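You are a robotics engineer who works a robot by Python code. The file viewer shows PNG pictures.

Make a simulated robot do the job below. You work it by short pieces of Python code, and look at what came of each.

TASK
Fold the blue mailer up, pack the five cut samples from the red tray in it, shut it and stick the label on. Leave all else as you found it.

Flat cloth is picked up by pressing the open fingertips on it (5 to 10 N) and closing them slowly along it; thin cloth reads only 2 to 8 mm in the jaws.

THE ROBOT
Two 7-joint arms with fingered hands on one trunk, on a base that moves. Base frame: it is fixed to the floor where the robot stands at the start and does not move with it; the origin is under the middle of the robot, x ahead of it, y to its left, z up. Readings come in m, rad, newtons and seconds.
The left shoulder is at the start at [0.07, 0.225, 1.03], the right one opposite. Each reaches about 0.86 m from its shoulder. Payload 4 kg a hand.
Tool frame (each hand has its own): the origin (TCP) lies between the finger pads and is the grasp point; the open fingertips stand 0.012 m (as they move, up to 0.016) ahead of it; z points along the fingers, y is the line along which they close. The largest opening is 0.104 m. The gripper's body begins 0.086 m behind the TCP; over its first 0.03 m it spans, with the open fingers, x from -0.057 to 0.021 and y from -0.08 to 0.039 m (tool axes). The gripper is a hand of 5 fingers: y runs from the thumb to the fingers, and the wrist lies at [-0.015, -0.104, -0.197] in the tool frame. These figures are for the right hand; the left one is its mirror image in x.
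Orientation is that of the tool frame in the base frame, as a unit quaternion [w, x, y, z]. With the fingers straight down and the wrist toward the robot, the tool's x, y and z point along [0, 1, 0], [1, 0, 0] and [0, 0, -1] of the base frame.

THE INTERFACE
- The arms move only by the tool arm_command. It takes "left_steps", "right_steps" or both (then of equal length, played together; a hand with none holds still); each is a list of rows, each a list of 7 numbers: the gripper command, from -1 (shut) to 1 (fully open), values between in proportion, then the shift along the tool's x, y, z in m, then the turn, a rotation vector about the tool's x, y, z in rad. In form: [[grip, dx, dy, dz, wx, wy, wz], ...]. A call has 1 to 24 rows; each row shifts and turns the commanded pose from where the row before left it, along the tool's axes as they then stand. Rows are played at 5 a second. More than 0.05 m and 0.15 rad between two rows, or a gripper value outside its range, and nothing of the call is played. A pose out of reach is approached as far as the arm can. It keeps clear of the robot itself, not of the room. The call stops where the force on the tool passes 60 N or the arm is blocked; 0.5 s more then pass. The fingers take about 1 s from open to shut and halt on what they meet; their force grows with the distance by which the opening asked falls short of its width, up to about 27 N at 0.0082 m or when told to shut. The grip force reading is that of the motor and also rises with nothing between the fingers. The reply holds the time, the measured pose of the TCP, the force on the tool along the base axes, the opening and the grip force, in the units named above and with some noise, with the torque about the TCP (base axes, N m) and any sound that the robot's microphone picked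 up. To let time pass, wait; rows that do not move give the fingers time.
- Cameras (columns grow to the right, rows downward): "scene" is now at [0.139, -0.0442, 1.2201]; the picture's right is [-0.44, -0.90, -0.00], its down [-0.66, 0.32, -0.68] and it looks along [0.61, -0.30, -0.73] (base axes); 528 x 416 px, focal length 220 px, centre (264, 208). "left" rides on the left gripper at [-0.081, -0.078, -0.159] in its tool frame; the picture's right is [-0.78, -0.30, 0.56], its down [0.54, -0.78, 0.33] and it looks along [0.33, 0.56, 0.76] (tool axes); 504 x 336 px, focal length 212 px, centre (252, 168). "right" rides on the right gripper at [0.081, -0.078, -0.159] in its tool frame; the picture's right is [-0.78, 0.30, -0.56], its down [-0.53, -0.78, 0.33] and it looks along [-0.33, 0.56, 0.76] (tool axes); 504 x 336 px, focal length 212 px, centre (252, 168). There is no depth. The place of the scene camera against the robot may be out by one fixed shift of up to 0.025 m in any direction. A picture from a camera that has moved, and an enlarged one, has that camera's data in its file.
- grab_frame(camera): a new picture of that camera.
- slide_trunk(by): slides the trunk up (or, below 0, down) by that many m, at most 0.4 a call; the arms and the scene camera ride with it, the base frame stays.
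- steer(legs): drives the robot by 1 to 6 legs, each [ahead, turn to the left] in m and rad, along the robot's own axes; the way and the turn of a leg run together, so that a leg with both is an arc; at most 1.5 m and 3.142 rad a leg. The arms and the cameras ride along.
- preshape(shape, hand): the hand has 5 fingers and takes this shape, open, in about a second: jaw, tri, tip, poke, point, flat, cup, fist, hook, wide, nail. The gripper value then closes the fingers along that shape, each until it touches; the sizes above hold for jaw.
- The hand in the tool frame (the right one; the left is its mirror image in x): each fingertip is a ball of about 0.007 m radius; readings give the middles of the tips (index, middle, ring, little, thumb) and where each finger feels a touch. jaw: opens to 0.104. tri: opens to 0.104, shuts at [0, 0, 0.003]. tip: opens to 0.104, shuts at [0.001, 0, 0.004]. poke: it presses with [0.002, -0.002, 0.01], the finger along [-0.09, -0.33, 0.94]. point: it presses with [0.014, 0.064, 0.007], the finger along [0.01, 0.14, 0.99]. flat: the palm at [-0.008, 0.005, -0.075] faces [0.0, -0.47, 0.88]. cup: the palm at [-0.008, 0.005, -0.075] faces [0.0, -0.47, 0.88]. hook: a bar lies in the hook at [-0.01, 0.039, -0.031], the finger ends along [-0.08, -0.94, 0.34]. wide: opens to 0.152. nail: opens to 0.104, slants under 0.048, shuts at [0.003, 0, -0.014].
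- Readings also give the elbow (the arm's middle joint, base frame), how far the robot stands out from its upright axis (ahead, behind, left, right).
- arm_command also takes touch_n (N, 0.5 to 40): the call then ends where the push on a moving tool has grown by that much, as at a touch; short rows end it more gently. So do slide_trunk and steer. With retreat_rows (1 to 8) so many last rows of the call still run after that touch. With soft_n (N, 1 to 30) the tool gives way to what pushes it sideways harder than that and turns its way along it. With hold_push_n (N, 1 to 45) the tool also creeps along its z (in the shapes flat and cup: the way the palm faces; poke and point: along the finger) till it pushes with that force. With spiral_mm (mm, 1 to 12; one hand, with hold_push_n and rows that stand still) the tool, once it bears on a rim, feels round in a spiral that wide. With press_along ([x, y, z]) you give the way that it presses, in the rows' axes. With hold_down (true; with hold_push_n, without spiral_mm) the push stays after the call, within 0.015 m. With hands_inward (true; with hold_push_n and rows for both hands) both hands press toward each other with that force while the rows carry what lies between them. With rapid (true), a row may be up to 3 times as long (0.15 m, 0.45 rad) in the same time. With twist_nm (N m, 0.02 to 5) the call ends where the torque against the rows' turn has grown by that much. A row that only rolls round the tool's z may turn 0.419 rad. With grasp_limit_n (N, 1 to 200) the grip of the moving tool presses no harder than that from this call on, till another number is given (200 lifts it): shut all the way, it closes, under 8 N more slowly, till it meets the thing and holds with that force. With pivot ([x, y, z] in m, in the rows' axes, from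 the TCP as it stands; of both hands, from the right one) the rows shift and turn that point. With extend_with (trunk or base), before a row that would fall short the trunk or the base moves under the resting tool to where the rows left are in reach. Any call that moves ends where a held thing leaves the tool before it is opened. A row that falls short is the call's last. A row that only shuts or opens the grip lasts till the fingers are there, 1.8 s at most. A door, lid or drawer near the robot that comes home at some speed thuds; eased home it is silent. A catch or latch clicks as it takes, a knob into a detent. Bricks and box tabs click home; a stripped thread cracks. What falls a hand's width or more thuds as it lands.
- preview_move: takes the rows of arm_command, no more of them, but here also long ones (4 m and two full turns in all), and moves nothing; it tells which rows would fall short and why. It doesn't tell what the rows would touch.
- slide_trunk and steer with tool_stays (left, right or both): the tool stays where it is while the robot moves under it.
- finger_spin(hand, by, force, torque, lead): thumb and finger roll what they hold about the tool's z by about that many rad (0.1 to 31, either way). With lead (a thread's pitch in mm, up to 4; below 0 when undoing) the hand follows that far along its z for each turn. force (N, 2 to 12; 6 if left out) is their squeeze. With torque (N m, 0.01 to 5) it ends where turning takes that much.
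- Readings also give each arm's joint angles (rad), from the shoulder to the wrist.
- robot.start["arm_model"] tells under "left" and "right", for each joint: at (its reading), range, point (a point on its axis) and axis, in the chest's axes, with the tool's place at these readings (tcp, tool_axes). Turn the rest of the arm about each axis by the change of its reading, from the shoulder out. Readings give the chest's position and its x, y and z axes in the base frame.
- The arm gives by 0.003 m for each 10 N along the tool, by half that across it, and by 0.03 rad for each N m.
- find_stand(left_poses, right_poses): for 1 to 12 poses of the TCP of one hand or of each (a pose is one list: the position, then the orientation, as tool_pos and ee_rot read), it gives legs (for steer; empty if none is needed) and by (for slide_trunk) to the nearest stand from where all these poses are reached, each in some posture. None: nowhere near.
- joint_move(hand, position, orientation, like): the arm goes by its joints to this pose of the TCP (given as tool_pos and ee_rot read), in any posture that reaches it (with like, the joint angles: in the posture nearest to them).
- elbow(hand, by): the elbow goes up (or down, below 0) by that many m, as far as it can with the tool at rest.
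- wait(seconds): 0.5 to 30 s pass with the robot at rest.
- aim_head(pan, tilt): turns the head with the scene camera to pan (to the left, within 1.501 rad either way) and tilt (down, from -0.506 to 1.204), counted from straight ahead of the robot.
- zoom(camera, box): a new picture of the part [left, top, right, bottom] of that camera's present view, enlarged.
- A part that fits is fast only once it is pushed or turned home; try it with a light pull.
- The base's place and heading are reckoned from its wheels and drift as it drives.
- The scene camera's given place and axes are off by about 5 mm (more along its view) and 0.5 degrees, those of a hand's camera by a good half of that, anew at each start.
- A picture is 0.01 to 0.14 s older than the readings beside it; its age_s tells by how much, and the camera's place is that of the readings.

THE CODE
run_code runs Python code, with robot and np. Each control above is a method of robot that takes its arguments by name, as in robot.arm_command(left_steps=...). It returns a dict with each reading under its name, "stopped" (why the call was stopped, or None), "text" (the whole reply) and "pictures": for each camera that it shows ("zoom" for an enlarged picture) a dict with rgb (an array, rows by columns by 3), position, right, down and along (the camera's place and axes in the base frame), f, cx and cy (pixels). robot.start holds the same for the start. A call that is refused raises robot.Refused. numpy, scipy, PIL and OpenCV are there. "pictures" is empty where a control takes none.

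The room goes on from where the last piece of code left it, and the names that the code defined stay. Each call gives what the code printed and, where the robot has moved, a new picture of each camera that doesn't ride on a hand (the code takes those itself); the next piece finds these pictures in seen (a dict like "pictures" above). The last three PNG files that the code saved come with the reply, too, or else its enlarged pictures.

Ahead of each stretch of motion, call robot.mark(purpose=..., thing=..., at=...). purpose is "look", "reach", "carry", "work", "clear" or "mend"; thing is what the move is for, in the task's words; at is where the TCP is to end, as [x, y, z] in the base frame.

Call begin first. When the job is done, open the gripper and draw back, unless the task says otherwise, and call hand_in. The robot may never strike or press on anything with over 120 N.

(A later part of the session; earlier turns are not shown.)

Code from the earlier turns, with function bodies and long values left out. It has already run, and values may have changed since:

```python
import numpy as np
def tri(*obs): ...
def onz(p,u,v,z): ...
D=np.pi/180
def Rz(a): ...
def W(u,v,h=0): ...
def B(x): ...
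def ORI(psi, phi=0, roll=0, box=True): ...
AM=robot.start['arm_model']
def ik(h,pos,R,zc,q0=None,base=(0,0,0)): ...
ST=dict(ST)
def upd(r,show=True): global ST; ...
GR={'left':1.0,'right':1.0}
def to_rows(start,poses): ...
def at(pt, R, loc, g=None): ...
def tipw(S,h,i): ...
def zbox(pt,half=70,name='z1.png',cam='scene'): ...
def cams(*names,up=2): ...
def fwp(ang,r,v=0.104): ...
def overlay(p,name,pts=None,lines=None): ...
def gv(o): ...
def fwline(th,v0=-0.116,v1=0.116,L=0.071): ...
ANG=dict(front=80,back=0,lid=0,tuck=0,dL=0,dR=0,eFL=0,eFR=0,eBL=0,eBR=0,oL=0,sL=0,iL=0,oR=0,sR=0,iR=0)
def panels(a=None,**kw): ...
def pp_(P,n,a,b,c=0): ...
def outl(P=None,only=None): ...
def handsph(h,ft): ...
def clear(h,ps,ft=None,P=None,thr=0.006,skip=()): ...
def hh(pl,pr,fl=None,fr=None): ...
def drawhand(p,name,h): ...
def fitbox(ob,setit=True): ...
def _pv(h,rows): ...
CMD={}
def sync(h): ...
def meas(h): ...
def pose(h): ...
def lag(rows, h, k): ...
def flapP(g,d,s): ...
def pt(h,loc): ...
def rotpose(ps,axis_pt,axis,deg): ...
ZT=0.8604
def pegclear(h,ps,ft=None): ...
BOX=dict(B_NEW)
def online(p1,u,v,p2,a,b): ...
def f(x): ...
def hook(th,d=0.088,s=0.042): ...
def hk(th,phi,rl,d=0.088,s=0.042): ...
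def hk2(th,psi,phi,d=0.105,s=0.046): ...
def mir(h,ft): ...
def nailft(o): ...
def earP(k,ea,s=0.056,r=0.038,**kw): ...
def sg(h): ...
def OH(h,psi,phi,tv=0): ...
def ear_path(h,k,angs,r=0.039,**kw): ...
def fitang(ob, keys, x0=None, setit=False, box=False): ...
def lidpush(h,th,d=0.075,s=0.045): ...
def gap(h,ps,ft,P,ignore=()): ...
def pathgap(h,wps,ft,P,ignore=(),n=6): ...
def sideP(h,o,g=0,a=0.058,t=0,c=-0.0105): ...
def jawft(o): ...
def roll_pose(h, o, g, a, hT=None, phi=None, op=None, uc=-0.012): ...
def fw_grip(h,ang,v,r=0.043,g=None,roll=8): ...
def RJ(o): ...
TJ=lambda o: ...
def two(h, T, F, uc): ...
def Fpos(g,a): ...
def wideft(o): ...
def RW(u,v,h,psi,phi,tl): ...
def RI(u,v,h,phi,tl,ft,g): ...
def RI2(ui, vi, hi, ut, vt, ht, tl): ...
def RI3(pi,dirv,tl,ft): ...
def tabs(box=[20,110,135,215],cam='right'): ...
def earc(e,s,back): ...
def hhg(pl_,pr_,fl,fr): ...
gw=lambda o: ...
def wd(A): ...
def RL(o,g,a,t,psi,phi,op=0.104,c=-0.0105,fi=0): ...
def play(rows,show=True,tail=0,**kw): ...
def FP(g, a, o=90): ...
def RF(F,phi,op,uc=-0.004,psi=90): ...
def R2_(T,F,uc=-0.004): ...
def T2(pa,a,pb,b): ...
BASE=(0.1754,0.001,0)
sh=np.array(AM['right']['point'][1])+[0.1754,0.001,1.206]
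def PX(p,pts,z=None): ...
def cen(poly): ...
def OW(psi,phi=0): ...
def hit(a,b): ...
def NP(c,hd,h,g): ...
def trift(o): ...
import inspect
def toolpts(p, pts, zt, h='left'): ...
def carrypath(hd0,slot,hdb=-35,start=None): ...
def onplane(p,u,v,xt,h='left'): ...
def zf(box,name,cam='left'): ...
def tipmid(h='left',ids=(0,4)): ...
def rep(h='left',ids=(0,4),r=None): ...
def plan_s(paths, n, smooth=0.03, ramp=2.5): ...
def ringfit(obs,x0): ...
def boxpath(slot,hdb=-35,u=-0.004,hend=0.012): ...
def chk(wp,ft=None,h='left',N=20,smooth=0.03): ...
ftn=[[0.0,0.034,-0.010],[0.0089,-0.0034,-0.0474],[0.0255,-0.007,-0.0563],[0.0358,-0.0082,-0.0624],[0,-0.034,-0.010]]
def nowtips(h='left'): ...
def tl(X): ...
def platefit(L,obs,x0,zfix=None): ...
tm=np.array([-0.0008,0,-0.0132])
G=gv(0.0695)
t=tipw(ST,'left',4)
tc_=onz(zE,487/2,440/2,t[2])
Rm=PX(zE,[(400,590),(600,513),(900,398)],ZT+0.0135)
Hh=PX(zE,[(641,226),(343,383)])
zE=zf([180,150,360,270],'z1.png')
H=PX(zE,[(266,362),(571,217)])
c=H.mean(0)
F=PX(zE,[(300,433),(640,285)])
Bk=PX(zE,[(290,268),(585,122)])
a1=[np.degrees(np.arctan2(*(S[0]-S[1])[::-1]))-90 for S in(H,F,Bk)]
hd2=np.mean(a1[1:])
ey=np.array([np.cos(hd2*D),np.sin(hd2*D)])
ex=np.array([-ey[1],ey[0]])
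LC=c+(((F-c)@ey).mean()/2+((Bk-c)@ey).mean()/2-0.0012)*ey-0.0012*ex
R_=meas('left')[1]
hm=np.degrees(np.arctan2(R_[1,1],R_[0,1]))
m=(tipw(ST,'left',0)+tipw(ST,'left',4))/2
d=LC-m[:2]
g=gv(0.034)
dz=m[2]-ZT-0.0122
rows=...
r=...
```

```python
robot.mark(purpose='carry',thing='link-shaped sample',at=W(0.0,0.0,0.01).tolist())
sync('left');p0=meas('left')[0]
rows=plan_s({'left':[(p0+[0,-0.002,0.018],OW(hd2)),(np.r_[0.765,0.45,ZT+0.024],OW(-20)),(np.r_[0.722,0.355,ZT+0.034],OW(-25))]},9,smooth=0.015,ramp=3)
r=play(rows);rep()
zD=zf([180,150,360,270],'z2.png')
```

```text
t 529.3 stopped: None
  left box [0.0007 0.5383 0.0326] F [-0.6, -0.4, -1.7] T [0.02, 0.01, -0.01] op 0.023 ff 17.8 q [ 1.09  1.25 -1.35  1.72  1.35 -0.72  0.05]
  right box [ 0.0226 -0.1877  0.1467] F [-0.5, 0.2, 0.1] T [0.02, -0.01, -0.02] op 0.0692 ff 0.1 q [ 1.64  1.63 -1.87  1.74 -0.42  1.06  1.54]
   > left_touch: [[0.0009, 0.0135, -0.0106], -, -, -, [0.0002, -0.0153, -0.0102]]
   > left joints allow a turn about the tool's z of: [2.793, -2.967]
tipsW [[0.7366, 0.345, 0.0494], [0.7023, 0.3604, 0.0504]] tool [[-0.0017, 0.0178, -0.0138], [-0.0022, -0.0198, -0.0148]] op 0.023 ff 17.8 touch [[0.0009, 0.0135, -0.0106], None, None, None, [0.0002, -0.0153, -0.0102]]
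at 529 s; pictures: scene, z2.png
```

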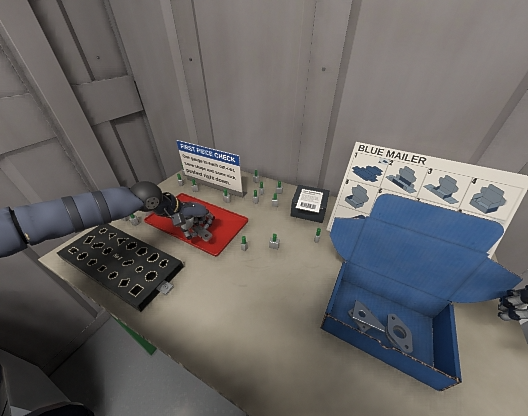

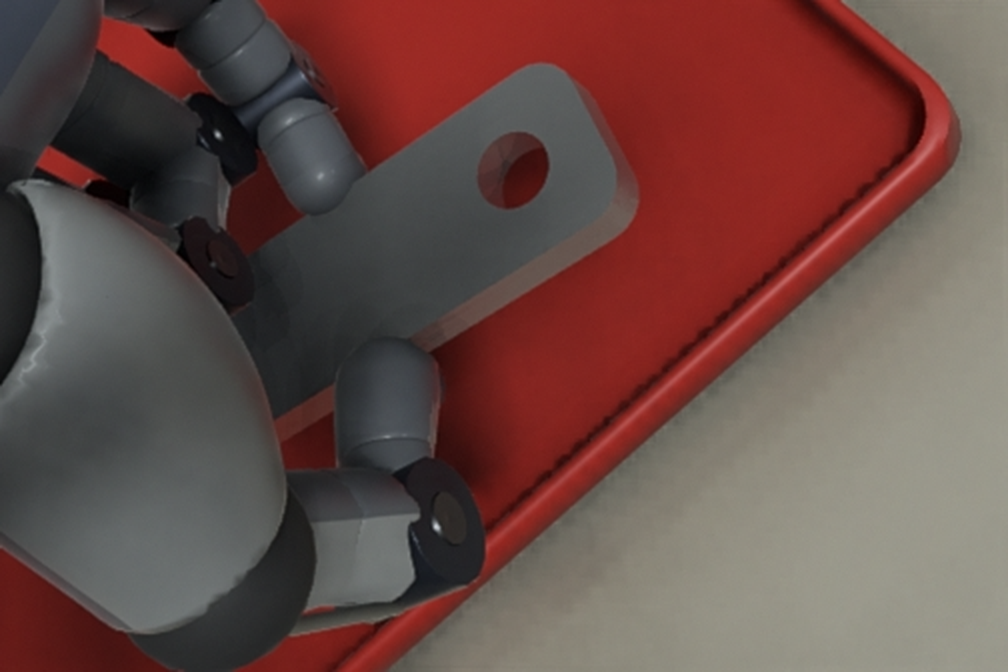

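```python
Rl=ORI(-22)
wp=[(np.r_[0.665,0.28,ZT+0.066],OW(-30)),(np.r_[0.635,0.19,ZT+0.082],Rl)]+[(W(-0.014,0.17,0.096),Rl),(W(-0.004,0.022,0.10),Rl),(W(0.002,0.0,0.065),Rl),(W(0.002,0.0,0.0095),Rl)]
chk(wp)
rows=plan_s({'left':wp},19,ramp=3);print(max(np.linalg.norm(x[1:4]) for x in rows['left']))
r=play(rows);rep()
pl,=cams('left')
```

```text
[(92, 41, 'table/idx'), (67, 51, 'table/idx'), (49, 61, 'table/idx'), (40, 70, 'table/idx'), (39, 77, 'table/idx'), (50, 83, 'table/idx'), (69, 87, 'table/idx'), (83, 91, 'table/idx'), (97, 94, 'table/idx'), (104, 97, 'table/idx'), (113, 77, 'dL/idx'), (126, 58, 'dL/idx'), (144, 50, 'dL/idx'), (166, 32, 'sL/idx'), (177, 25, 'sL/idx'), (188, 30, 'sL/thumb'), (204, 40, 'lid/idx'), (217, 37, 'lid/idx'), (221, 32, 'lid/idx'), (219, 28, 'lid/idx'), (212, 23, 'table/idx')]
0.039186325917617934
t 533.4 stopped: None
  left box [0.0008 0.0012 0.0102] F [-0.1, -0.1, -0.1] T [-0.02, 0.01, -0.01] op 0.0224 ff 18.1 q [ 1.11  0.01 -1.56  1.67  0.54 -1.31  1.12]
  right box [ 0.0226 -0.1882  0.1465] F [0.1, 0.1, -0.2] T [-0.01, 0.01, 0.03] op 0.0692 ff 0.0 q [ 1.64  1.63 -1.88  1.74 -0.42  1.06  1.54]
   > left_touch: [[0.0015, 0.0127, -0.0097], -, -, -, [-0.0002, -0.0155, -0.0107]]
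   > left joints allow a turn about the tool's z of: [2.094, -0.873]
tipsW [[0.6231, -0.1826, 0.0269], [0.5918, -0.1619, 0.0281]] tool [[-0.0017, 0.0178, -0.0138], [-0.0022, -0.0198, -0.0148]] op 0.0224 ff 18.1 touch [[0.0015, 0.0127, -0.0097], None, None, None, [-0.0002, -0.0155, -0.0107]]
at 533 s; pictures: scene, left.png
```

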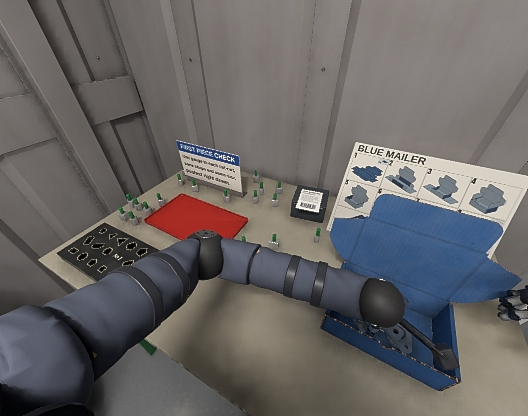

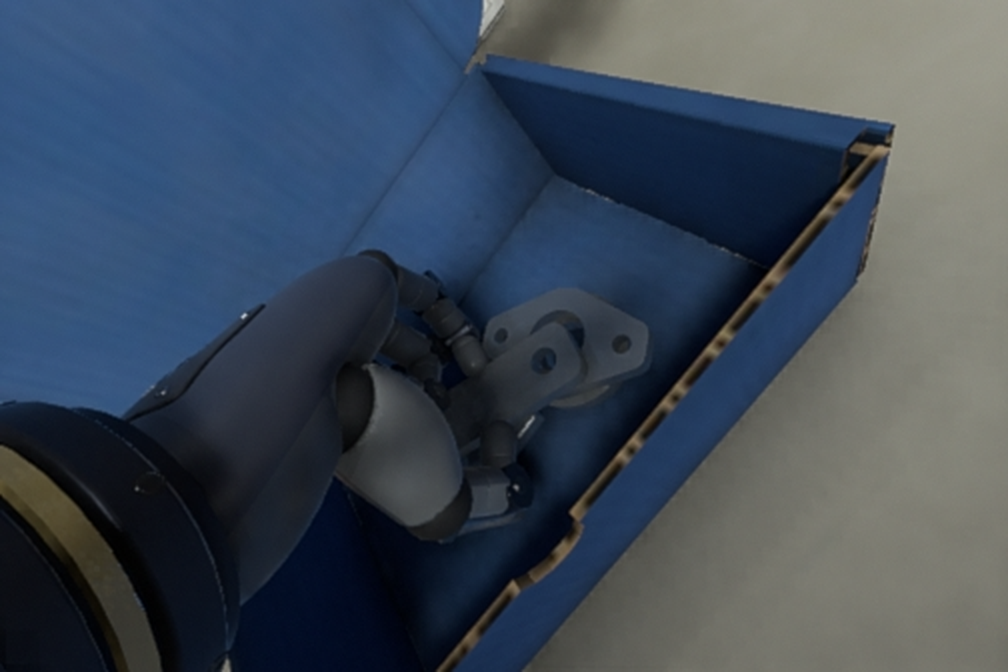

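```python
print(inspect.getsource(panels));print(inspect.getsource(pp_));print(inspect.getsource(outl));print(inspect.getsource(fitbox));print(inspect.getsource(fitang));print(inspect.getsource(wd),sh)
PT={'left':np.array([-0.014,0.064,0.0]),'right':np.array([0.014,0.064,0.0])}
for h,sg in(('left',1),('right',-1)):
    q0=np.array(ST[h+'_joint angles'])
    for tip,hd,ph in(((0.04,0.19,0.18),18,45),((0.10,0.175,0.17),18,45),((0.05,0.112,0.17),18,45),((-0.03,0.112,0.09),25,40),((-0.03,0.112,0.09),35,35)):
        R=ORI(-sg*hd,ph);p=W(tip[0],sg*tip[1],tip[2])-R@PT[h]
        q,e,m,el=ik(h,p,R,1.206,q0,BASE);print(h,tip,q.round(2),round(e,2),round(m,2),el.round(3),wd((p,R)) if h=='right' else '')
```

```text
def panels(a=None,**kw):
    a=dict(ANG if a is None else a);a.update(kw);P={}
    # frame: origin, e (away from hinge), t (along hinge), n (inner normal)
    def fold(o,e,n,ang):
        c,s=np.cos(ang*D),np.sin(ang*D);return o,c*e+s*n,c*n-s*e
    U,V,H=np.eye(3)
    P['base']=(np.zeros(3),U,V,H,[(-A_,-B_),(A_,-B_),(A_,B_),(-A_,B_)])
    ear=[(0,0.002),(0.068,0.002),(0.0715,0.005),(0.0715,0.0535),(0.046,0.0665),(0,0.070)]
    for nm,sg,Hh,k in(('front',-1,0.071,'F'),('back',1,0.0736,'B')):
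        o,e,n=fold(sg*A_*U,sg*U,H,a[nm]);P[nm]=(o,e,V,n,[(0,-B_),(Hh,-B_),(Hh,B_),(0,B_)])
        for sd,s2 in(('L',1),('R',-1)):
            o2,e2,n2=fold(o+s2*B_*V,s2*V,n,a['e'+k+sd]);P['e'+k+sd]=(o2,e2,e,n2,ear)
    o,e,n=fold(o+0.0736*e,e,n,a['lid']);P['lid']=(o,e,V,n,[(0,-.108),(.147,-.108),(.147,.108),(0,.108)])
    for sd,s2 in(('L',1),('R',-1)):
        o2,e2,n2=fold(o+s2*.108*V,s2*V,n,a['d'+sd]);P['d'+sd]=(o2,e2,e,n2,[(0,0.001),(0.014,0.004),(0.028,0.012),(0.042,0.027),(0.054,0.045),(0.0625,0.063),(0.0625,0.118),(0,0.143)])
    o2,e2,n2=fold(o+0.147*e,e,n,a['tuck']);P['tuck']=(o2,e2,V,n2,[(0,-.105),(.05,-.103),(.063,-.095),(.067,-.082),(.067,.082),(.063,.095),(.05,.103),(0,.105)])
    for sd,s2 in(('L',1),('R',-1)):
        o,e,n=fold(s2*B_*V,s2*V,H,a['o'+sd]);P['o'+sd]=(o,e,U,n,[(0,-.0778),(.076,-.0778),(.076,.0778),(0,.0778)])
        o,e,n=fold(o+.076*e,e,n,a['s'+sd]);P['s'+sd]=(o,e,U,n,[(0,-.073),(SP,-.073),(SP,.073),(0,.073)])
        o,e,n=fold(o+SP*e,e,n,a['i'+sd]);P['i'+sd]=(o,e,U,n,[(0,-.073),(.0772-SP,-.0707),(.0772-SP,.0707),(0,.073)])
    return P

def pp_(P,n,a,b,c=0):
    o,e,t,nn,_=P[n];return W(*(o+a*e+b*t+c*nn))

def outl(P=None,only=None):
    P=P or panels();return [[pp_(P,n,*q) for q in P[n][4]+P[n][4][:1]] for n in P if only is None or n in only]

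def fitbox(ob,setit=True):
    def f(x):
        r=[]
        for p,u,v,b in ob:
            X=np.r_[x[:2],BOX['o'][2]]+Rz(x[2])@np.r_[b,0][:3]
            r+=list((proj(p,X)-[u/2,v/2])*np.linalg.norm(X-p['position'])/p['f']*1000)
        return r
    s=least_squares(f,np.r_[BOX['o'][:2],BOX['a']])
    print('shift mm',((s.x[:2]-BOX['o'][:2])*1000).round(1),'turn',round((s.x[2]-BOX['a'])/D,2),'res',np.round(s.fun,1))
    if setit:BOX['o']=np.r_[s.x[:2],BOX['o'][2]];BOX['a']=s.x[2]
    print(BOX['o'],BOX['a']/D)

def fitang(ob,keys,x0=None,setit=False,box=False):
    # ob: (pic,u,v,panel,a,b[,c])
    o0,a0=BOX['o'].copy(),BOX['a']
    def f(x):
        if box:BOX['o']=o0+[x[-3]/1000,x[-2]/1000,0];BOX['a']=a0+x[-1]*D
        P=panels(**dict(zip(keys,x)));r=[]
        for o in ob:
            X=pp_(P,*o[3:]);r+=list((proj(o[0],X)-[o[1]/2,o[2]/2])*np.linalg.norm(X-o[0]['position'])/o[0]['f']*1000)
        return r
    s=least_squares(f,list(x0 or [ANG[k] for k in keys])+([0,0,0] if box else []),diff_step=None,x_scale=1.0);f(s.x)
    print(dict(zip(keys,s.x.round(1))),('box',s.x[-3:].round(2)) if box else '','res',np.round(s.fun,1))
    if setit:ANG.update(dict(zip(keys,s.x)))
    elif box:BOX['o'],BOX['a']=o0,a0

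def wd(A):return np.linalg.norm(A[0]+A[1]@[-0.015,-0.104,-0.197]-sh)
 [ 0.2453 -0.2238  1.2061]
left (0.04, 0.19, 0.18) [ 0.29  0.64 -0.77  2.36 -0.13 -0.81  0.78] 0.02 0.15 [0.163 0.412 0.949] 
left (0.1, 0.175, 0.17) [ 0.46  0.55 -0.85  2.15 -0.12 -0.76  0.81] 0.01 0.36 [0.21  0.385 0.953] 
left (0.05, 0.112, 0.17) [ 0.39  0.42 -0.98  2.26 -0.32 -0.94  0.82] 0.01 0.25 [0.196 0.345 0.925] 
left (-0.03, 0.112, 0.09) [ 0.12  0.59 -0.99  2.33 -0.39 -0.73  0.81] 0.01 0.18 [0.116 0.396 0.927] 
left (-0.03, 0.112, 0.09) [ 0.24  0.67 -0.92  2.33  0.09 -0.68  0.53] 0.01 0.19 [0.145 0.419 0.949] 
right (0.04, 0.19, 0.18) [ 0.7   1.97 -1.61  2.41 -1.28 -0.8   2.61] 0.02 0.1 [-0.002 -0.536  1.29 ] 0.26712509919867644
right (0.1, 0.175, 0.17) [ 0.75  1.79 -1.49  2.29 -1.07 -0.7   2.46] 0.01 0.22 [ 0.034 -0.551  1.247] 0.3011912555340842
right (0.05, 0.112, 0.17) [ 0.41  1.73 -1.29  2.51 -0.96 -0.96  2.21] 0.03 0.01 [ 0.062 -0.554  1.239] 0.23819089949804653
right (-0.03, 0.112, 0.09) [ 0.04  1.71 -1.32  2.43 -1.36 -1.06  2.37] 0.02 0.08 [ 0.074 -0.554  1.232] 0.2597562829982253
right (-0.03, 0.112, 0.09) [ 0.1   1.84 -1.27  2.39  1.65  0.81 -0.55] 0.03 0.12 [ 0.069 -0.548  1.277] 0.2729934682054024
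at 533 s; pictures: none, as the robot has not moved
```

```python
print({k:ST[k] for k in ST if not k.startswith(('left','right','pictures','text'))})
print(np.array(AM['right']['range']).round(2),np.array(AM['left']['range']).round(2),BASE)
for zc,dx in((1.30,0),(1.206,-0.10),(1.26,-0.06)):
  print('zc',zc,dx)
  for h,sg in(('left',1),('right',-1)):
    q0=np.array(ST[h+'_joint angles'])
    for tip,hd,ph in(((0.10,0.175,0.17),18,45),((0.05,0.112,0.17),18,45),((-0.03,0.112,0.09),25,40)):
        R=ORI(-sg*hd,ph);p=W(tip[0],sg*tip[1],tip[2])-R@PT[h]
        q,e,m,el=ik(h,p,R,zc,q0,(BASE[0]+dx,BASE[1],BASE[2]));q0=q;print(h,tip,q.round(2),round(e,2),round(m,2),el.round(3))
  for ph in(55,65):
    print('label',[np.round(x,2) for x in ik('left',np.array([0.895,0.048,ZT+0.075]),OW(-1.5,ph),zc,ST['left_joint angles'],(BASE[0]+dx,BASE[1],BASE[2]))])
```

```text
{'stopped': None, 'time_s': 533.4, 'trunk travel left (down, up)': [-0.708, 0.232], 'robot x, y, heading': [0.1689, -0.001, -0.003], 'stands out': [0.493, 0.27, 0.308, 0.615], 'chest position': [0.173, 0.0004, 1.2126], 'chest axes': [[1.0, -0.0022, -0.0003], [0.0022, 1.0, 0.0003], [0.0003, -0.0003, 1.0]], 'head pan, tilt': [0.3, 0.7], 'stopped in row 7 (left hand)': "the force on the tool changed by as much as was asked; the commanded pose now lies on the row's line, as far along as the tool got", 'stopped in row 8 (right hand)': 'the held thing left the tool; the commanded pose is now the measured one', 'stopped in row 8 (left hand)': "the force on the tool changed by as much as was asked; the commanded pose now lies on the row's line, as far along as the tool got", 'stopped in row 4 (left hand)': 'the held thing left the tool; the commanded pose is now the measured one', 'stopped in row 3 (left hand)': 'the held thing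 left the tool; the commanded pose is now the measured one', 'stopped in row 4 (right hand)': 'the held thing left the tool; the commanded pose is now the measured one', 'heard': 'click, click', 'stopped in row 5 (left hand)': 'the held thing left the tool; the commanded pose is now the measured one'}
[[-1.15  2.97]
 [-0.4   2.57]
 [-2.57  2.57]
 [ 0.03  2.51]
 [-2.86  2.86]
 [-2.01  2.01]
 [-3.    3.  ]] [[-1.15  2.97]
 [-0.4   2.57]
 [-2.57  2.57]
 [ 0.03  2.51]
 [-2.86  2.86]
 [-2.01  2.01]
 [-3.    3.  ]] (0.1754, 0.001, 0)
zc 1.3 0
left (0.1, 0.175, 0.17) [ 0.29  0.52 -0.87  1.96 -0.4  -0.51  0.96] 0.0 0.55 [0.168 0.375 1.022]
left (0.05, 0.112, 0.17) [ 0.23  0.44 -1.    2.06 -0.61 -0.68  1.02] 0.0 0.45 [0.15  0.351 1.005]
left (-0.03, 0.112, 0.09) [ 0.02  0.57 -1.    2.06 -0.74 -0.49  1.11] 0.0 0.45 [0.088 0.39  1.014]
right (0.1, 0.175, 0.17) [ 0.09  1.57 -1.06  2.08  1.89  0.88 -0.6 ] 0.01 0.43 [ 0.081 -0.555  1.285]
right (0.05, 0.112, 0.17) [ 0.01  1.48 -1.06  2.27  1.97  1.01 -0.89] 0.02 0.24 [ 0.08  -0.552  1.254]
right (-0.03, 0.112, 0.09) [-0.11  1.43 -1.21  2.15  1.68  1.04 -0.75] 0.01 0.36 [ 0.069 -0.549  1.235]
label [array([ 0.64,  0.18, -1.06,  1.09, -1.19, -0.78,  1.91]), np.float64(0.01), np.float64(0.58), array([0.27, 0.27, 1.04])]
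label [array([ 0.69,  0.15, -1.2 ,  0.93, -1.43, -0.93,  2.24]), np.float64(0.01), np.float64(0.55), array([0.28, 0.26, 1.05])]
zc 1.206 -0.1
left (0.1, 0.175, 0.17) [ 0.7   0.5  -0.91  1.81  0.02 -0.58  0.82] 0.0 0.7 [0.27  0.37  0.986]
left (0.05, 0.112, 0.17) [ 0.64  0.43 -1.    1.97 -0.18 -0.78  0.92] 0.0 0.54 [0.263 0.347 0.967]
left (-0.03, 0.112, 0.09) [ 0.35  0.54 -0.92  2.08 -0.12 -0.63  0.73] 0.0 0.43 [0.182 0.381 0.937]
right (0.1, 0.175, 0.17) [-0.11  0.54  0.36  2.05  0.85 -0.63 -0.21] 0.0 0.46 [ 0.058 -0.399  0.926]
right (0.05, 0.112, 0.17) [-0.22  0.51  0.23  2.27  0.48 -0.63  0.13] 0.01 0.24 [ 0.025 -0.39   0.923]
right (-0.03, 0.112, 0.09) [-0.49  0.3   0.39  2.29  1.   -0.61 -0.53] 0.01 0.22 [-0.062 -0.329  0.921]
label [array([ 0.95,  0.09, -1.08,  0.82, -0.99, -0.63,  1.87]), np.float64(0.01), np.float64(0.49), array([0.34, 0.24, 1.02])]
label [array([ 0.96,  0.04, -1.2 ,  0.66, -1.32, -0.75,  2.28]), np.float64(0.02), np.float64(0.44), array([0.34, 0.22, 1.02])]
zc 1.26 -0.06
left (0.1, 0.175, 0.17) [ 0.51  0.5  -0.89  1.86 -0.18 -0.53  0.88] 0.0 0.65 [0.225 0.371 1.007]
left (0.05, 0.112, 0.17) [ 0.44  0.43 -0.99  1.99 -0.38 -0.71  0.96] 0.0 0.52 [0.211 0.347 0.987]
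left (-0.03, 0.112, 0.09) [ 0.19  0.55 -0.95  2.05 -0.38 -0.52  0.87] 0.0 0.46 [0.136 0.383 0.977]
right (0.1, 0.175, 0.17) [ 0.05  1.53 -0.76  2.05 -1.06 -0.66  2.41] 0.02 0.46 [ 0.086 -0.554  1.235]
right (0.05, 0.112, 0.17) [-0.06  1.44 -0.71  2.26 -0.91 -0.82  2.08] 0.01 0.25 [ 0.082 -0.55   1.204]
right (-0.03, 0.112, 0.09) [-0.04  1.48 -1.06  2.21 -1.27 -0.87  2.32] 0.01 0.3 [ 0.078 -0.552  1.211]
label [array([ 0.82,  0.12, -1.08,  0.9 , -1.12, -0.7 ,  1.94]), np.float64(0.01), np.float64(0.52), array([0.32, 0.25, 1.04])]
label [array([ 0.84,  0.07, -1.22,  0.73, -1.38, -0.84,  2.31]), np.float64(0.02), np.float64(0.47), array([0.32, 0.23, 1.05])]
at 533 s; pictures: none, as the robot has not moved
```

```python
robot.mark(purpose='clear',thing='link-shaped sample',at=W(0.001,0.001,0.10).tolist())
r=play({'left':[[-1,0,0,0.0018,0,0,0],[gv(0.036),0,0,0,0,0,0],[gv(0.038),0,0,-0.004,0,0,0]]});rep()
r=upd(robot.slide_trunk(by=0.09));CMD.clear()
r=upd(robot.aim_head(pan=-0.42,tilt=0.95),False)
ZC=ST['chest position'][2];print(ST['chest position'])
ps,pl=cams('scene','left')
```

```text
t 535.1 stopped: None
  left box [ 0.0019 -0.0005  0.011 ] F [-0.1, 0.5, 0.1] T [-0.02, 0.0, 0.01] op 0.0402 ff 0.0 q [ 1.11  0.01 -1.56  1.67  0.55 -1.31  1.11]
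  right box [ 0.0224 -0.1882  0.1465] F [0.6, 0.3, -0.2] T [-0.01, -0.02, 0.02] op 0.0692 ff 0.0 q [ 1.64  1.63 -1.88  1.74 -0.42  1.06  1.54]
   > left joints allow a turn about the tool's z of: [2.094, -0.873]
tipsW [[0.6315, -0.1901, 0.0282], [0.5866, -0.158, 0.0296]] tool [[-0.0019, 0.0273, -0.0143], [-0.0007, -0.0279, -0.0155]] op 0.0402 ff 0.0 touch None
t 536.7 stopped: None
  left box [ 2.100e-03 -1.000e-04  1.017e-01] F [0.3, 0.9, -0.2] T [0.02, -0.01, 0.0] op 0.0376 ff 0.0 q [ 1.12  0.01 -1.57  1.67  0.55 -1.31  1.12]
  right box [ 0.0236 -0.1881  0.2346] F [0.4, -0.2, -0.2] T [-0.03, 0.01, 0.02] op 0.0693 ff 0.1 q [ 1.61  1.63 -1.85  1.74 -0.41  1.06  1.54]
[0.1723, 0.0008, 1.3024]
at 538 s; pictures: scene, scene.png, left.png
```

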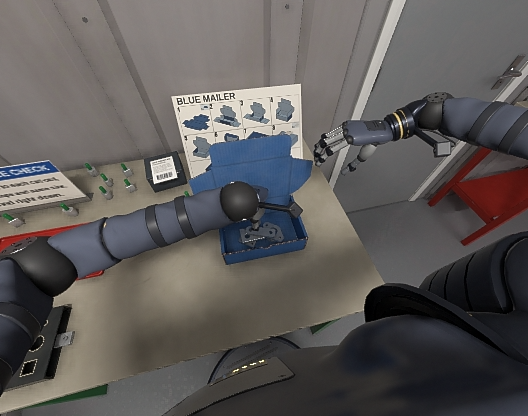

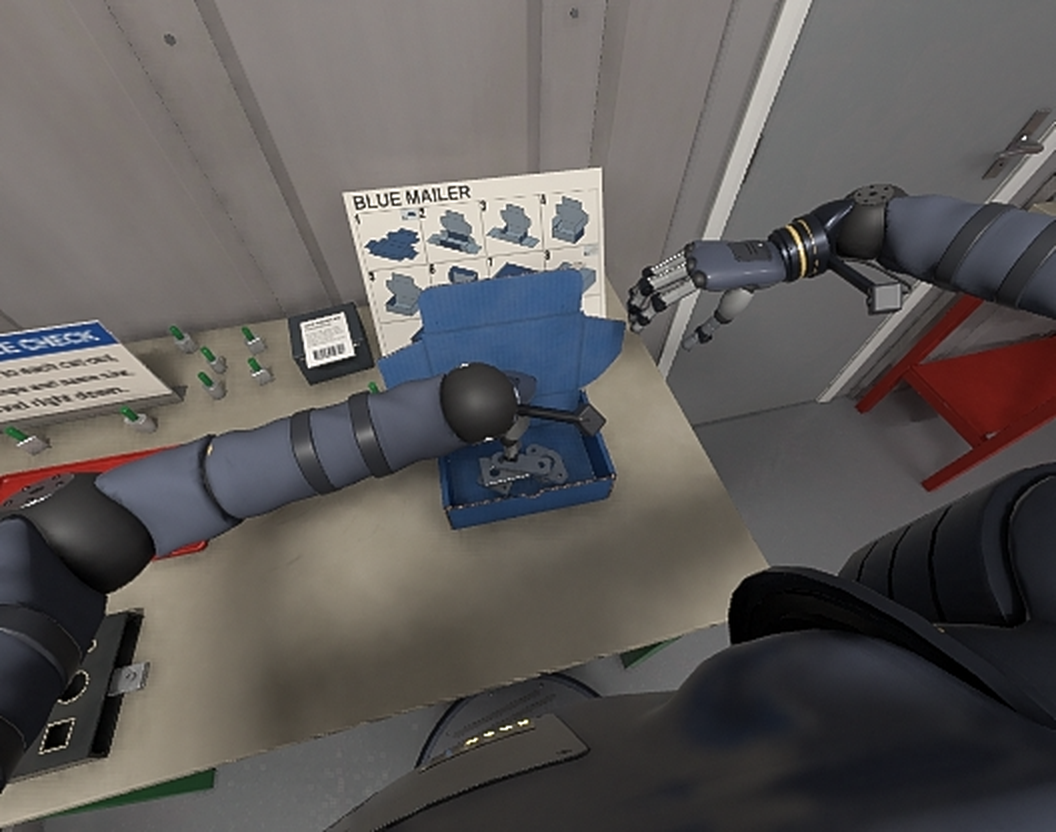

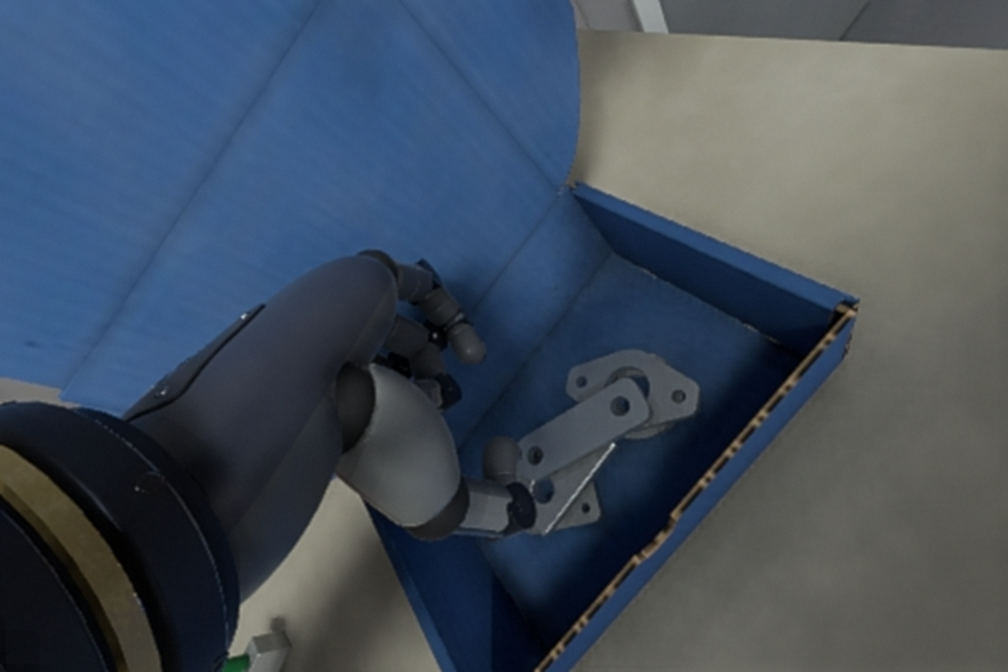

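```python
def FP(h,u,v,hh_,hd=18,ph=45,g=None):
    sg=1 if h=='left' else -1;R=ORI(-sg*hd,ph);return at(W(u,sg*v,hh_),R,PT[h],g)
sync('left');sync('right')
wl=[(W(-0.01,0.06,0.115),ORI(-22,8)),FP('left',0.055,0.215,0.175)]
wr=[(W(0.0,-0.225,0.20),ORI(50,36)),FP('right',0.055,0.215,0.175)]
rows=plan_s({'left':wl,'right':wr},13,ramp=2.5)
for h in rows:print(h,max(np.linalg.norm(x[1:4]) for x in rows[h]),max(np.linalg.norm(x[4:]) for x in rows[h]))
print(robot.preview_move(left_steps=rows['left'],right_steps=rows['right'])['text'])
P=panels();P2={k:x for k,x in P.items() if k!='base'}
chk(wl,None,'left',10);chk(wr,None,'right',10)
# further on: the later poses
nx={h:to_rows(pose(h),[(p,R,1.0) for p,R in (w+[FP(h,0.10,0.175,0.17),FP(h,0.05,0.112,0.17),FP(h,-0.03,0.112,0.09,25,40)])]) for h,w in(('left',wl),('right',wr))}
print(robot.preview_move(left_steps=nx['left'],right_steps=nx['right'])['text'])
```

```text
left 0.02453042520453779 0.07974434473983233
right 0.013937377628696727 0.10892605465039895
every row is in reach
left fingertips at the last pose, as now bent (base frame): [[0.681, 0.056, 1.022], [0.648, 0.088, 1.024], [0.649, 0.105, 1.028], [0.65, 0.117, 1.031], [0.648, 0.076, 0.985]]
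right fingertips at the last pose, as now bent (base frame): [[0.605, -0.404, 1.02], [0.607, -0.421, 1.02], [0.606, -0.437, 1.023], [0.598, -0.453, 1.031], [0.545, -0.416, 0.961]]
[(234, 27, 'lid/idx'), (224, 35, 'lid/idx'), (216, 42, 'lid/idx'), (208, 43, 'sL/thumb'), (200, 37, 'sL/thumb'), (192, 38, 'sL/thumb'), (182, 50, 'dL/idx'), (166, 50, 'dL/idx'), (153, 51, 'dL/idx'), (141, 60, 'dL/idx'), (127, 77, 'dL/idx')]
[(421, 57, 'dR/ring'), (426, 57, 'dR/ring'), (433, 57, 'dR/ring'), (438, 57, 'dR/ring'), (444, 60, 'dR/ring'), (449, 64, 'dR/mid'), (450, 62, 'dR/mid'), (450, 61, 'dR/idx'), (450, 60, 'dR/idx'), (452, 61, 'dR/idx'), (454, 63, 'dR/idx')]
every row is in reach
left fingertips at the last pose, as now bent (base frame): [[0.579, -0.024, 0.94], [0.55, 0.012, 0.946], [0.554, 0.029, 0.95], [0.557, 0.041, 0.954], [0.547, 0.002, 0.907]]
right fingertips at the last pose, as now bent (base frame): [[0.543, -0.287, 0.936], [0.547, -0.303, 0.936], [0.548, -0.319, 0.939], [0.543, -0.336, 0.948], [0.481, -0.307, 0.882]]
at 538 s; pictures: scene
```

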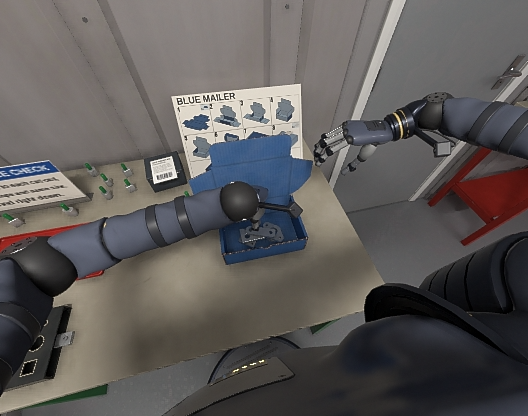

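```python
robot.mark(purpose='reach',thing='dust flaps of the mailer lid',at=wl[-1][0].tolist())
r=play(rows)
for h in('left','right'):
    r=upd(robot.preshape(shape='point',hand=h),False);GR[h]=1.0;CMD.pop(h,None)
for h in('left','right'):print(h,ST[h+'_fingertips'],ST[h+'_opening'],B(tipw(ST,h,0)).round(4))
pl,pr=cams('left','right')
zs_=zbox(W(0.05,0,0.14),half=90,name='z3.png')
```

```text
t 543.4 stopped: None
  left box [0.0147 0.2422 0.1305] F [-0.3, -0.3, 0.3] T [0.0, -0.04, 0.0] op 0.0376 ff 0.1 q [ 0.73  0.87 -1.48  2.09 -0.77 -0.74  1.72]
  right box [ 0.0148 -0.2437  0.13  ] F [-0.3, 0.5, 0.3] T [-0.06, 0.01, -0.01] op 0.0693 ff 0.2 q [ 0.89  1.7  -1.96  2.1   1.7   0.92 -0.45]
   > left joints allow a turn about the tool's z of: [5.061, -2.269]
   > right joints allow a turn about the tool's z of: [1.222, -4.189]
left [[-0.0144, 0.0621, -0.0001], [0.0105, -0.0066, -0.0582], [0.0249, -0.0094, -0.0632], [0.0366, -0.0096, -0.0671], [-0.0165, 0.0299, -0.0269]] 0.0962 [0.0519 0.2149 0.1745]
right [[0.014, 0.0669, -0.0027], [-0.0099, -0.0087, -0.0524], [-0.0251, -0.0098, -0.059], [-0.0396, -0.0115, -0.0607], [0.0193, 0.0343, -0.028]] 0.0001 [ 0.0536 -0.2159  0.1793]
at 547 s; pictures: scene, left.png, right.png, z3.png
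```

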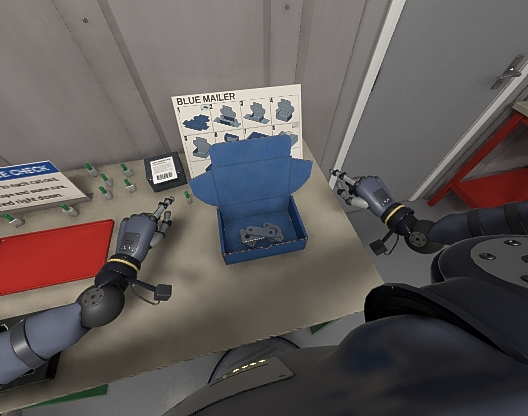

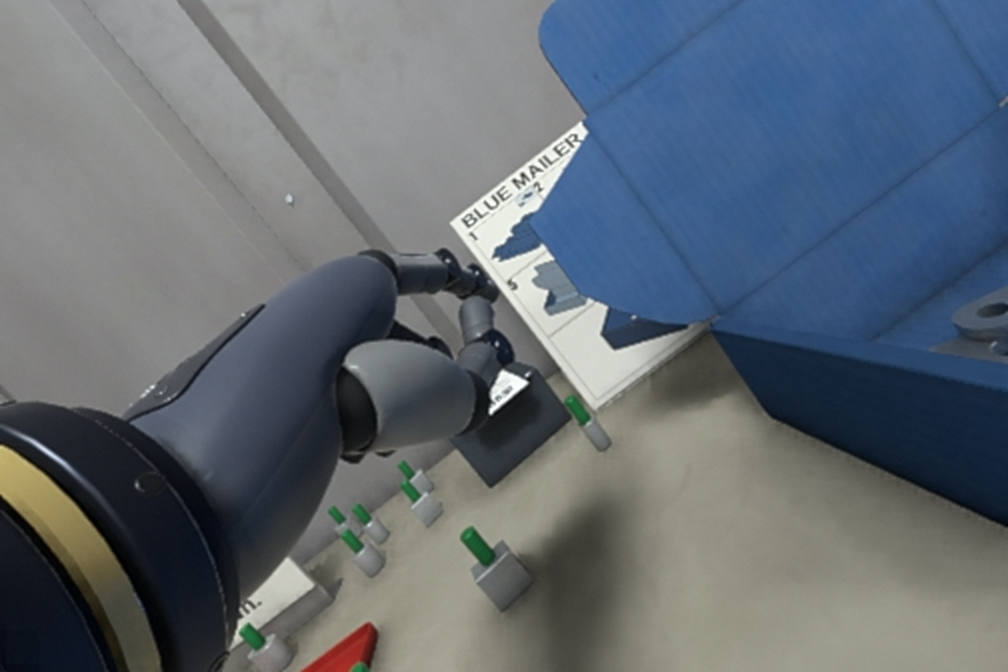

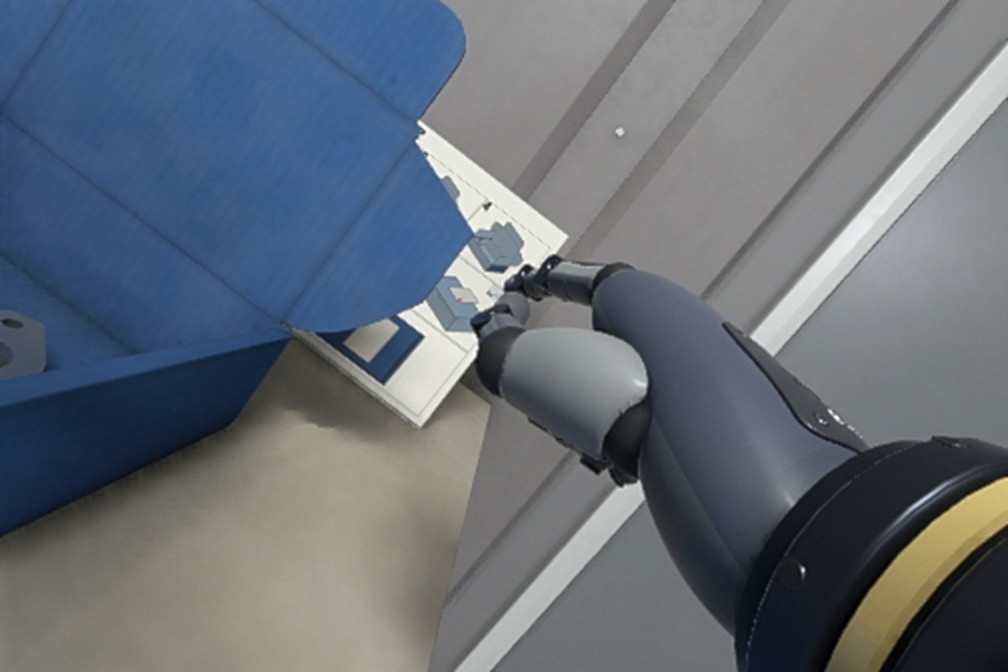

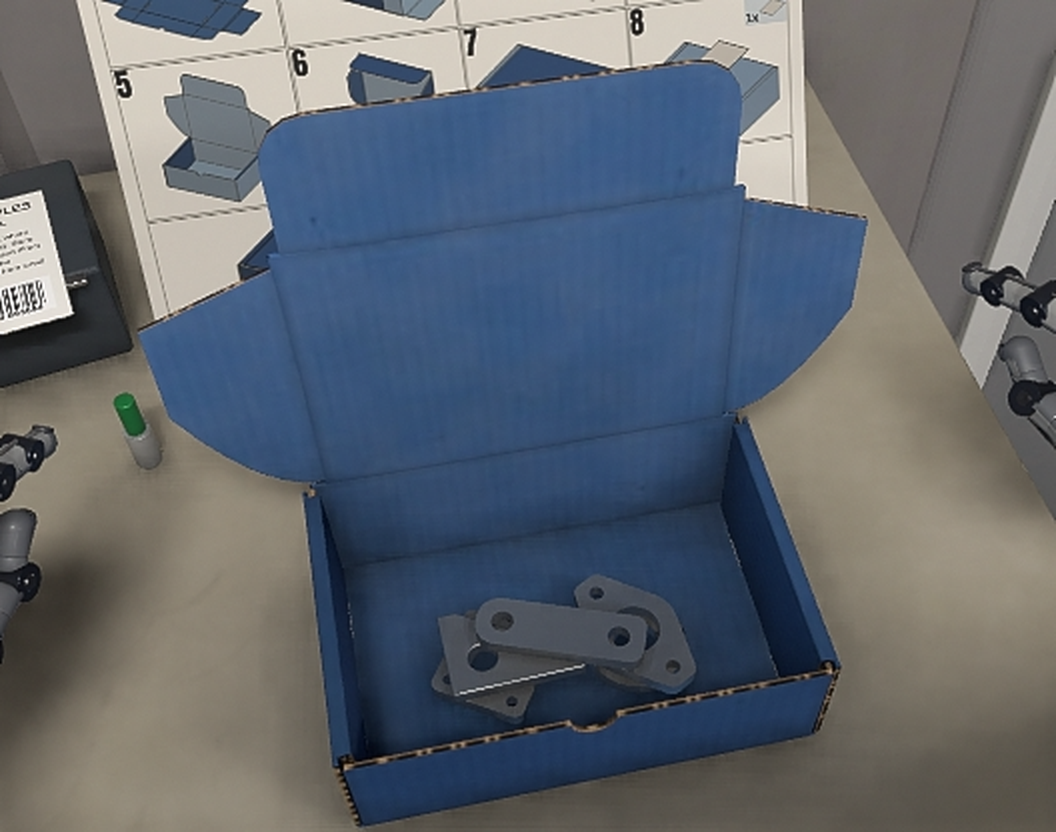

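```python
def T3(*obs):
    x,e=tri(*[(p,u/2,v/2) for p,u,v in obs]);return B(x).round(4),e
print('L top',T3((zs_,139,331),(pl,530,217)));print('L low',T3((zs_,168,418),(pl,590,299)));print('L lidtop',T3((zs_,270,254),(pl,584,121)))
print('L hinge',T3((zs_,322,483),(pl,720,314),(pr,3,108)));print('R hinge',T3((zs_,727,412),(pr,283,323),(pl,1000,103)))
print('R top',T3((zs_,866,216),(pr,473,234)));print('R low',T3((zs_,853,305),(pr,424,299)));print('R lidtop',T3((zs_,744,185),(pr,425,131)))
for uv,h_ in(((342,768),0.071),((836,670),0.071),((358,824),-0.003),((815,732),-0.003)):print(B(onz(zs_,uv[0]/2,uv[1]/2,BOX['o'][2]+h_)).round(4))
overlay(zs_,'z3.png',lines=outl(only=['lid','dL','dR','tuck','front','iL','iR']),pts=[tipw(ST,h,i) for h in('left','right') for i in(0,4)])
overlay(pl,'left.png',lines=outl(only=['lid','dL','tuck','oL']),pts=[tipw(ST,'left',i) for i in(0,4)])
overlay(pr,'right.png',lines=outl(only=['lid','dR','tuck','oR']),pts=[tipw(ST,'right',i) for i in(0,4)])
```

```text
L top (array([0.0912, 0.1663, 0.1941]), array([0.0008, 0.0008]))
L low (array([0.0916, 0.1675, 0.1323]), array([0.0027, 0.0027]))
L lidtop (array([0.0994, 0.1036, 0.2202]), array([0.0004, 0.0004]))
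L hinge (array([0.085 , 0.1059, 0.0748]), array([0.0015, 0.0005, 0.0019]))
R hinge (array([ 0.0872, -0.1113,  0.0734]), array([0.0015, 0.0007, 0.0012]))
R top (array([ 0.0982, -0.1734,  0.1908]), array([0.0006, 0.0006]))
R low (array([ 0.0888, -0.1734,  0.1405]), array([0.0002, 0.0002]))
R lidtop (array([ 0.0995, -0.1112,  0.2215]), array([0.0012, 0.0012]))
[-0.0754  0.1131  0.071 ]
[-0.0747 -0.1204  0.071 ]
[-0.0717  0.1158 -0.003 ]
[-0.0717 -0.1224 -0.003 ]
at 547 s; pictures: z3.png, left.png, right.png
```

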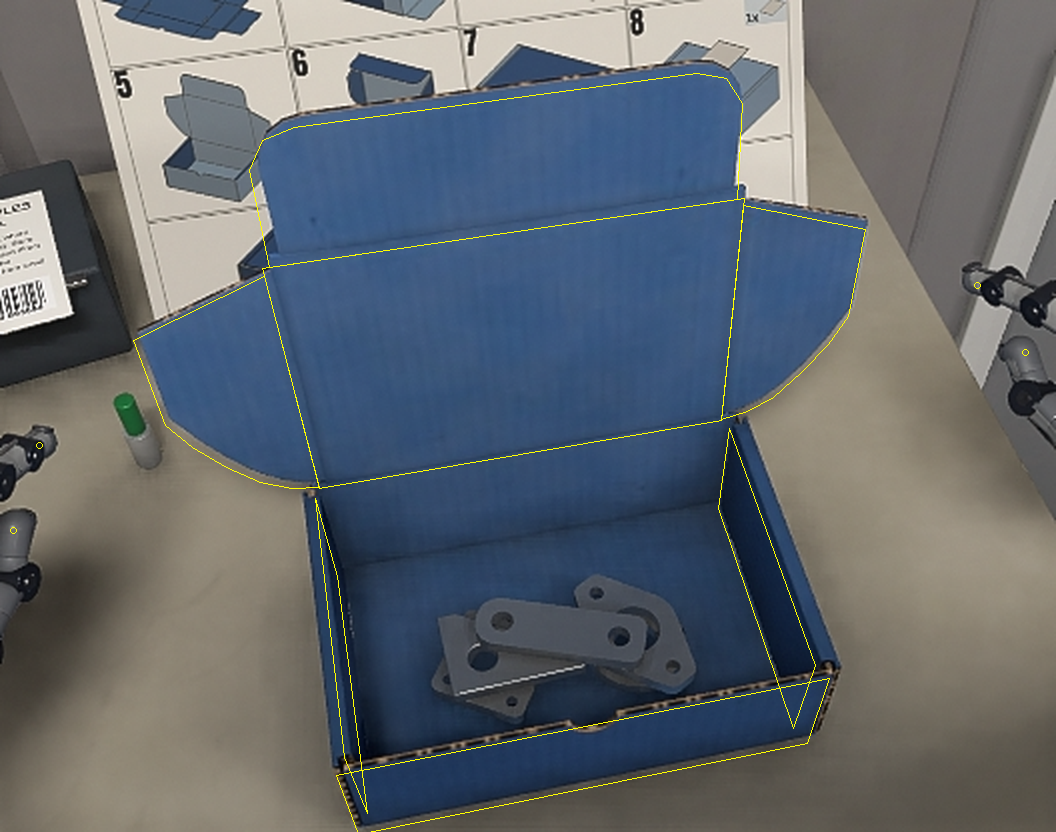

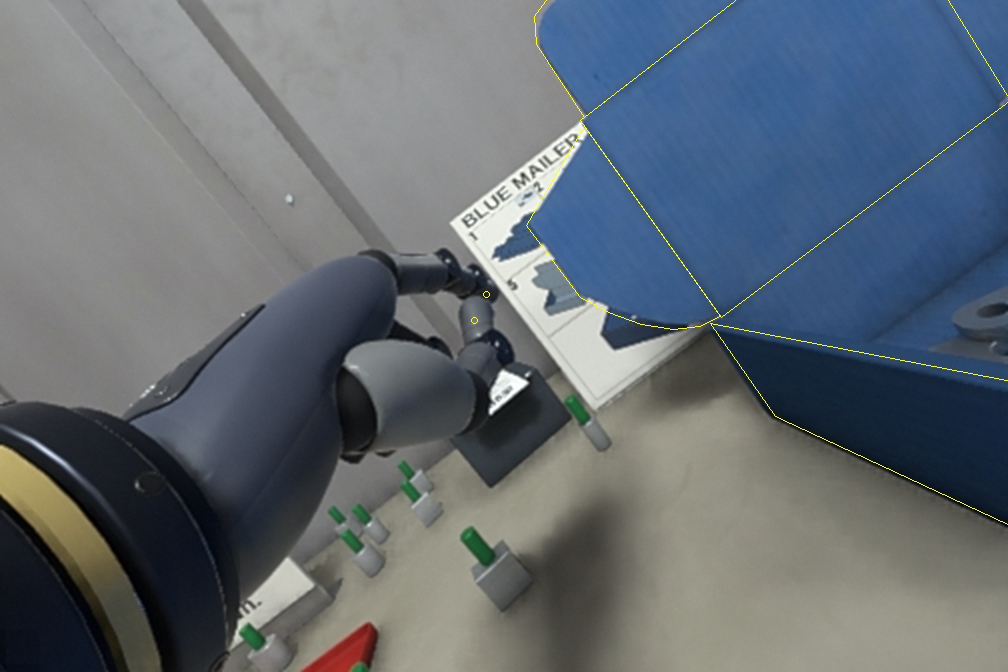

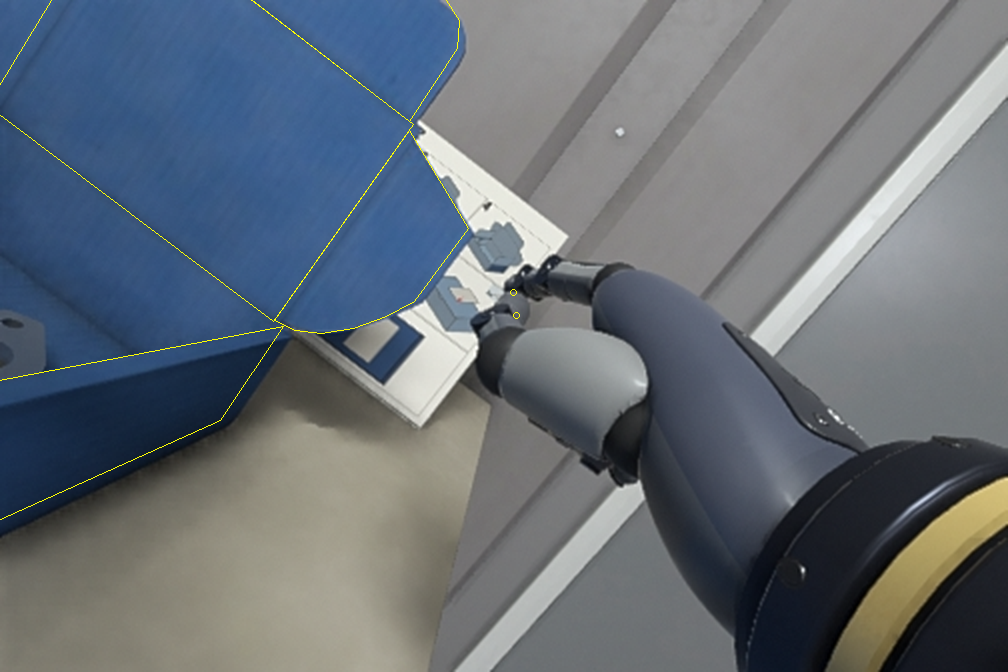

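```python
BOX['o']=W(0.002,-0.0015,0);ANG['lid']=-4;ANG['back']=88
print(B(pp_(panels(),'lid',0.105,0.108)))
for h in PT:PT[h]=np.array(ST[h+'_fingertips'][0]);sync(h)
def both(seq,**kw):
    return {h:[FP(h,*s) for s in seq] for h in('left','right')}
def tipsB():
    for h in('left','right'):print(h,'idx',B(tipw(ST,h,0)).round(4),'tool',ST[h+'_fingertips'][0],'touch',r.get(h+'_touch'),'Fmean',(Rz(-BOX['a'])@np.array(r.get(h+'_mean force',r[h+'_contact_force']))).round(1))
robot.mark(purpose='work',thing='dust flaps of the mailer lid: fold them in',at=FP('left',0.056,0.110,0.165)[0].tolist())
rows=plan_s(both([(0.105,0.20,0.168,18,49),(0.124,0.185,0.165,18,50),(0.124,0.176,0.165,18,50)]),5,smooth=0.01,ramp=1.5)
r=play(rows,show=False);tipsB()
z1=zbox(W(0.09,0.17,0.17),half=45,name='z1.png',cam='left');z2=zbox(W(0.09,-0.17,0.17),half=45,name='z2.png',cam='right')
z3=zbox(W(0.05,0,0.14),half=95,name='z3.png')
```

```text
[0.09184409 0.108      0.17797996]
left idx [0.1255 0.177  0.1654] tool [-0.0144, 0.0621, -0.0001] touch None Fmean [ 0.4 -0.1 -0.3]
right idx [ 0.1236 -0.1778  0.1604] tool [0.0138, 0.0629, -0.0004] touch None Fmean [ 1.3  0.6 -0.8]
at 548 s; pictures: scene, z1.png, z2.png, z3.png
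```

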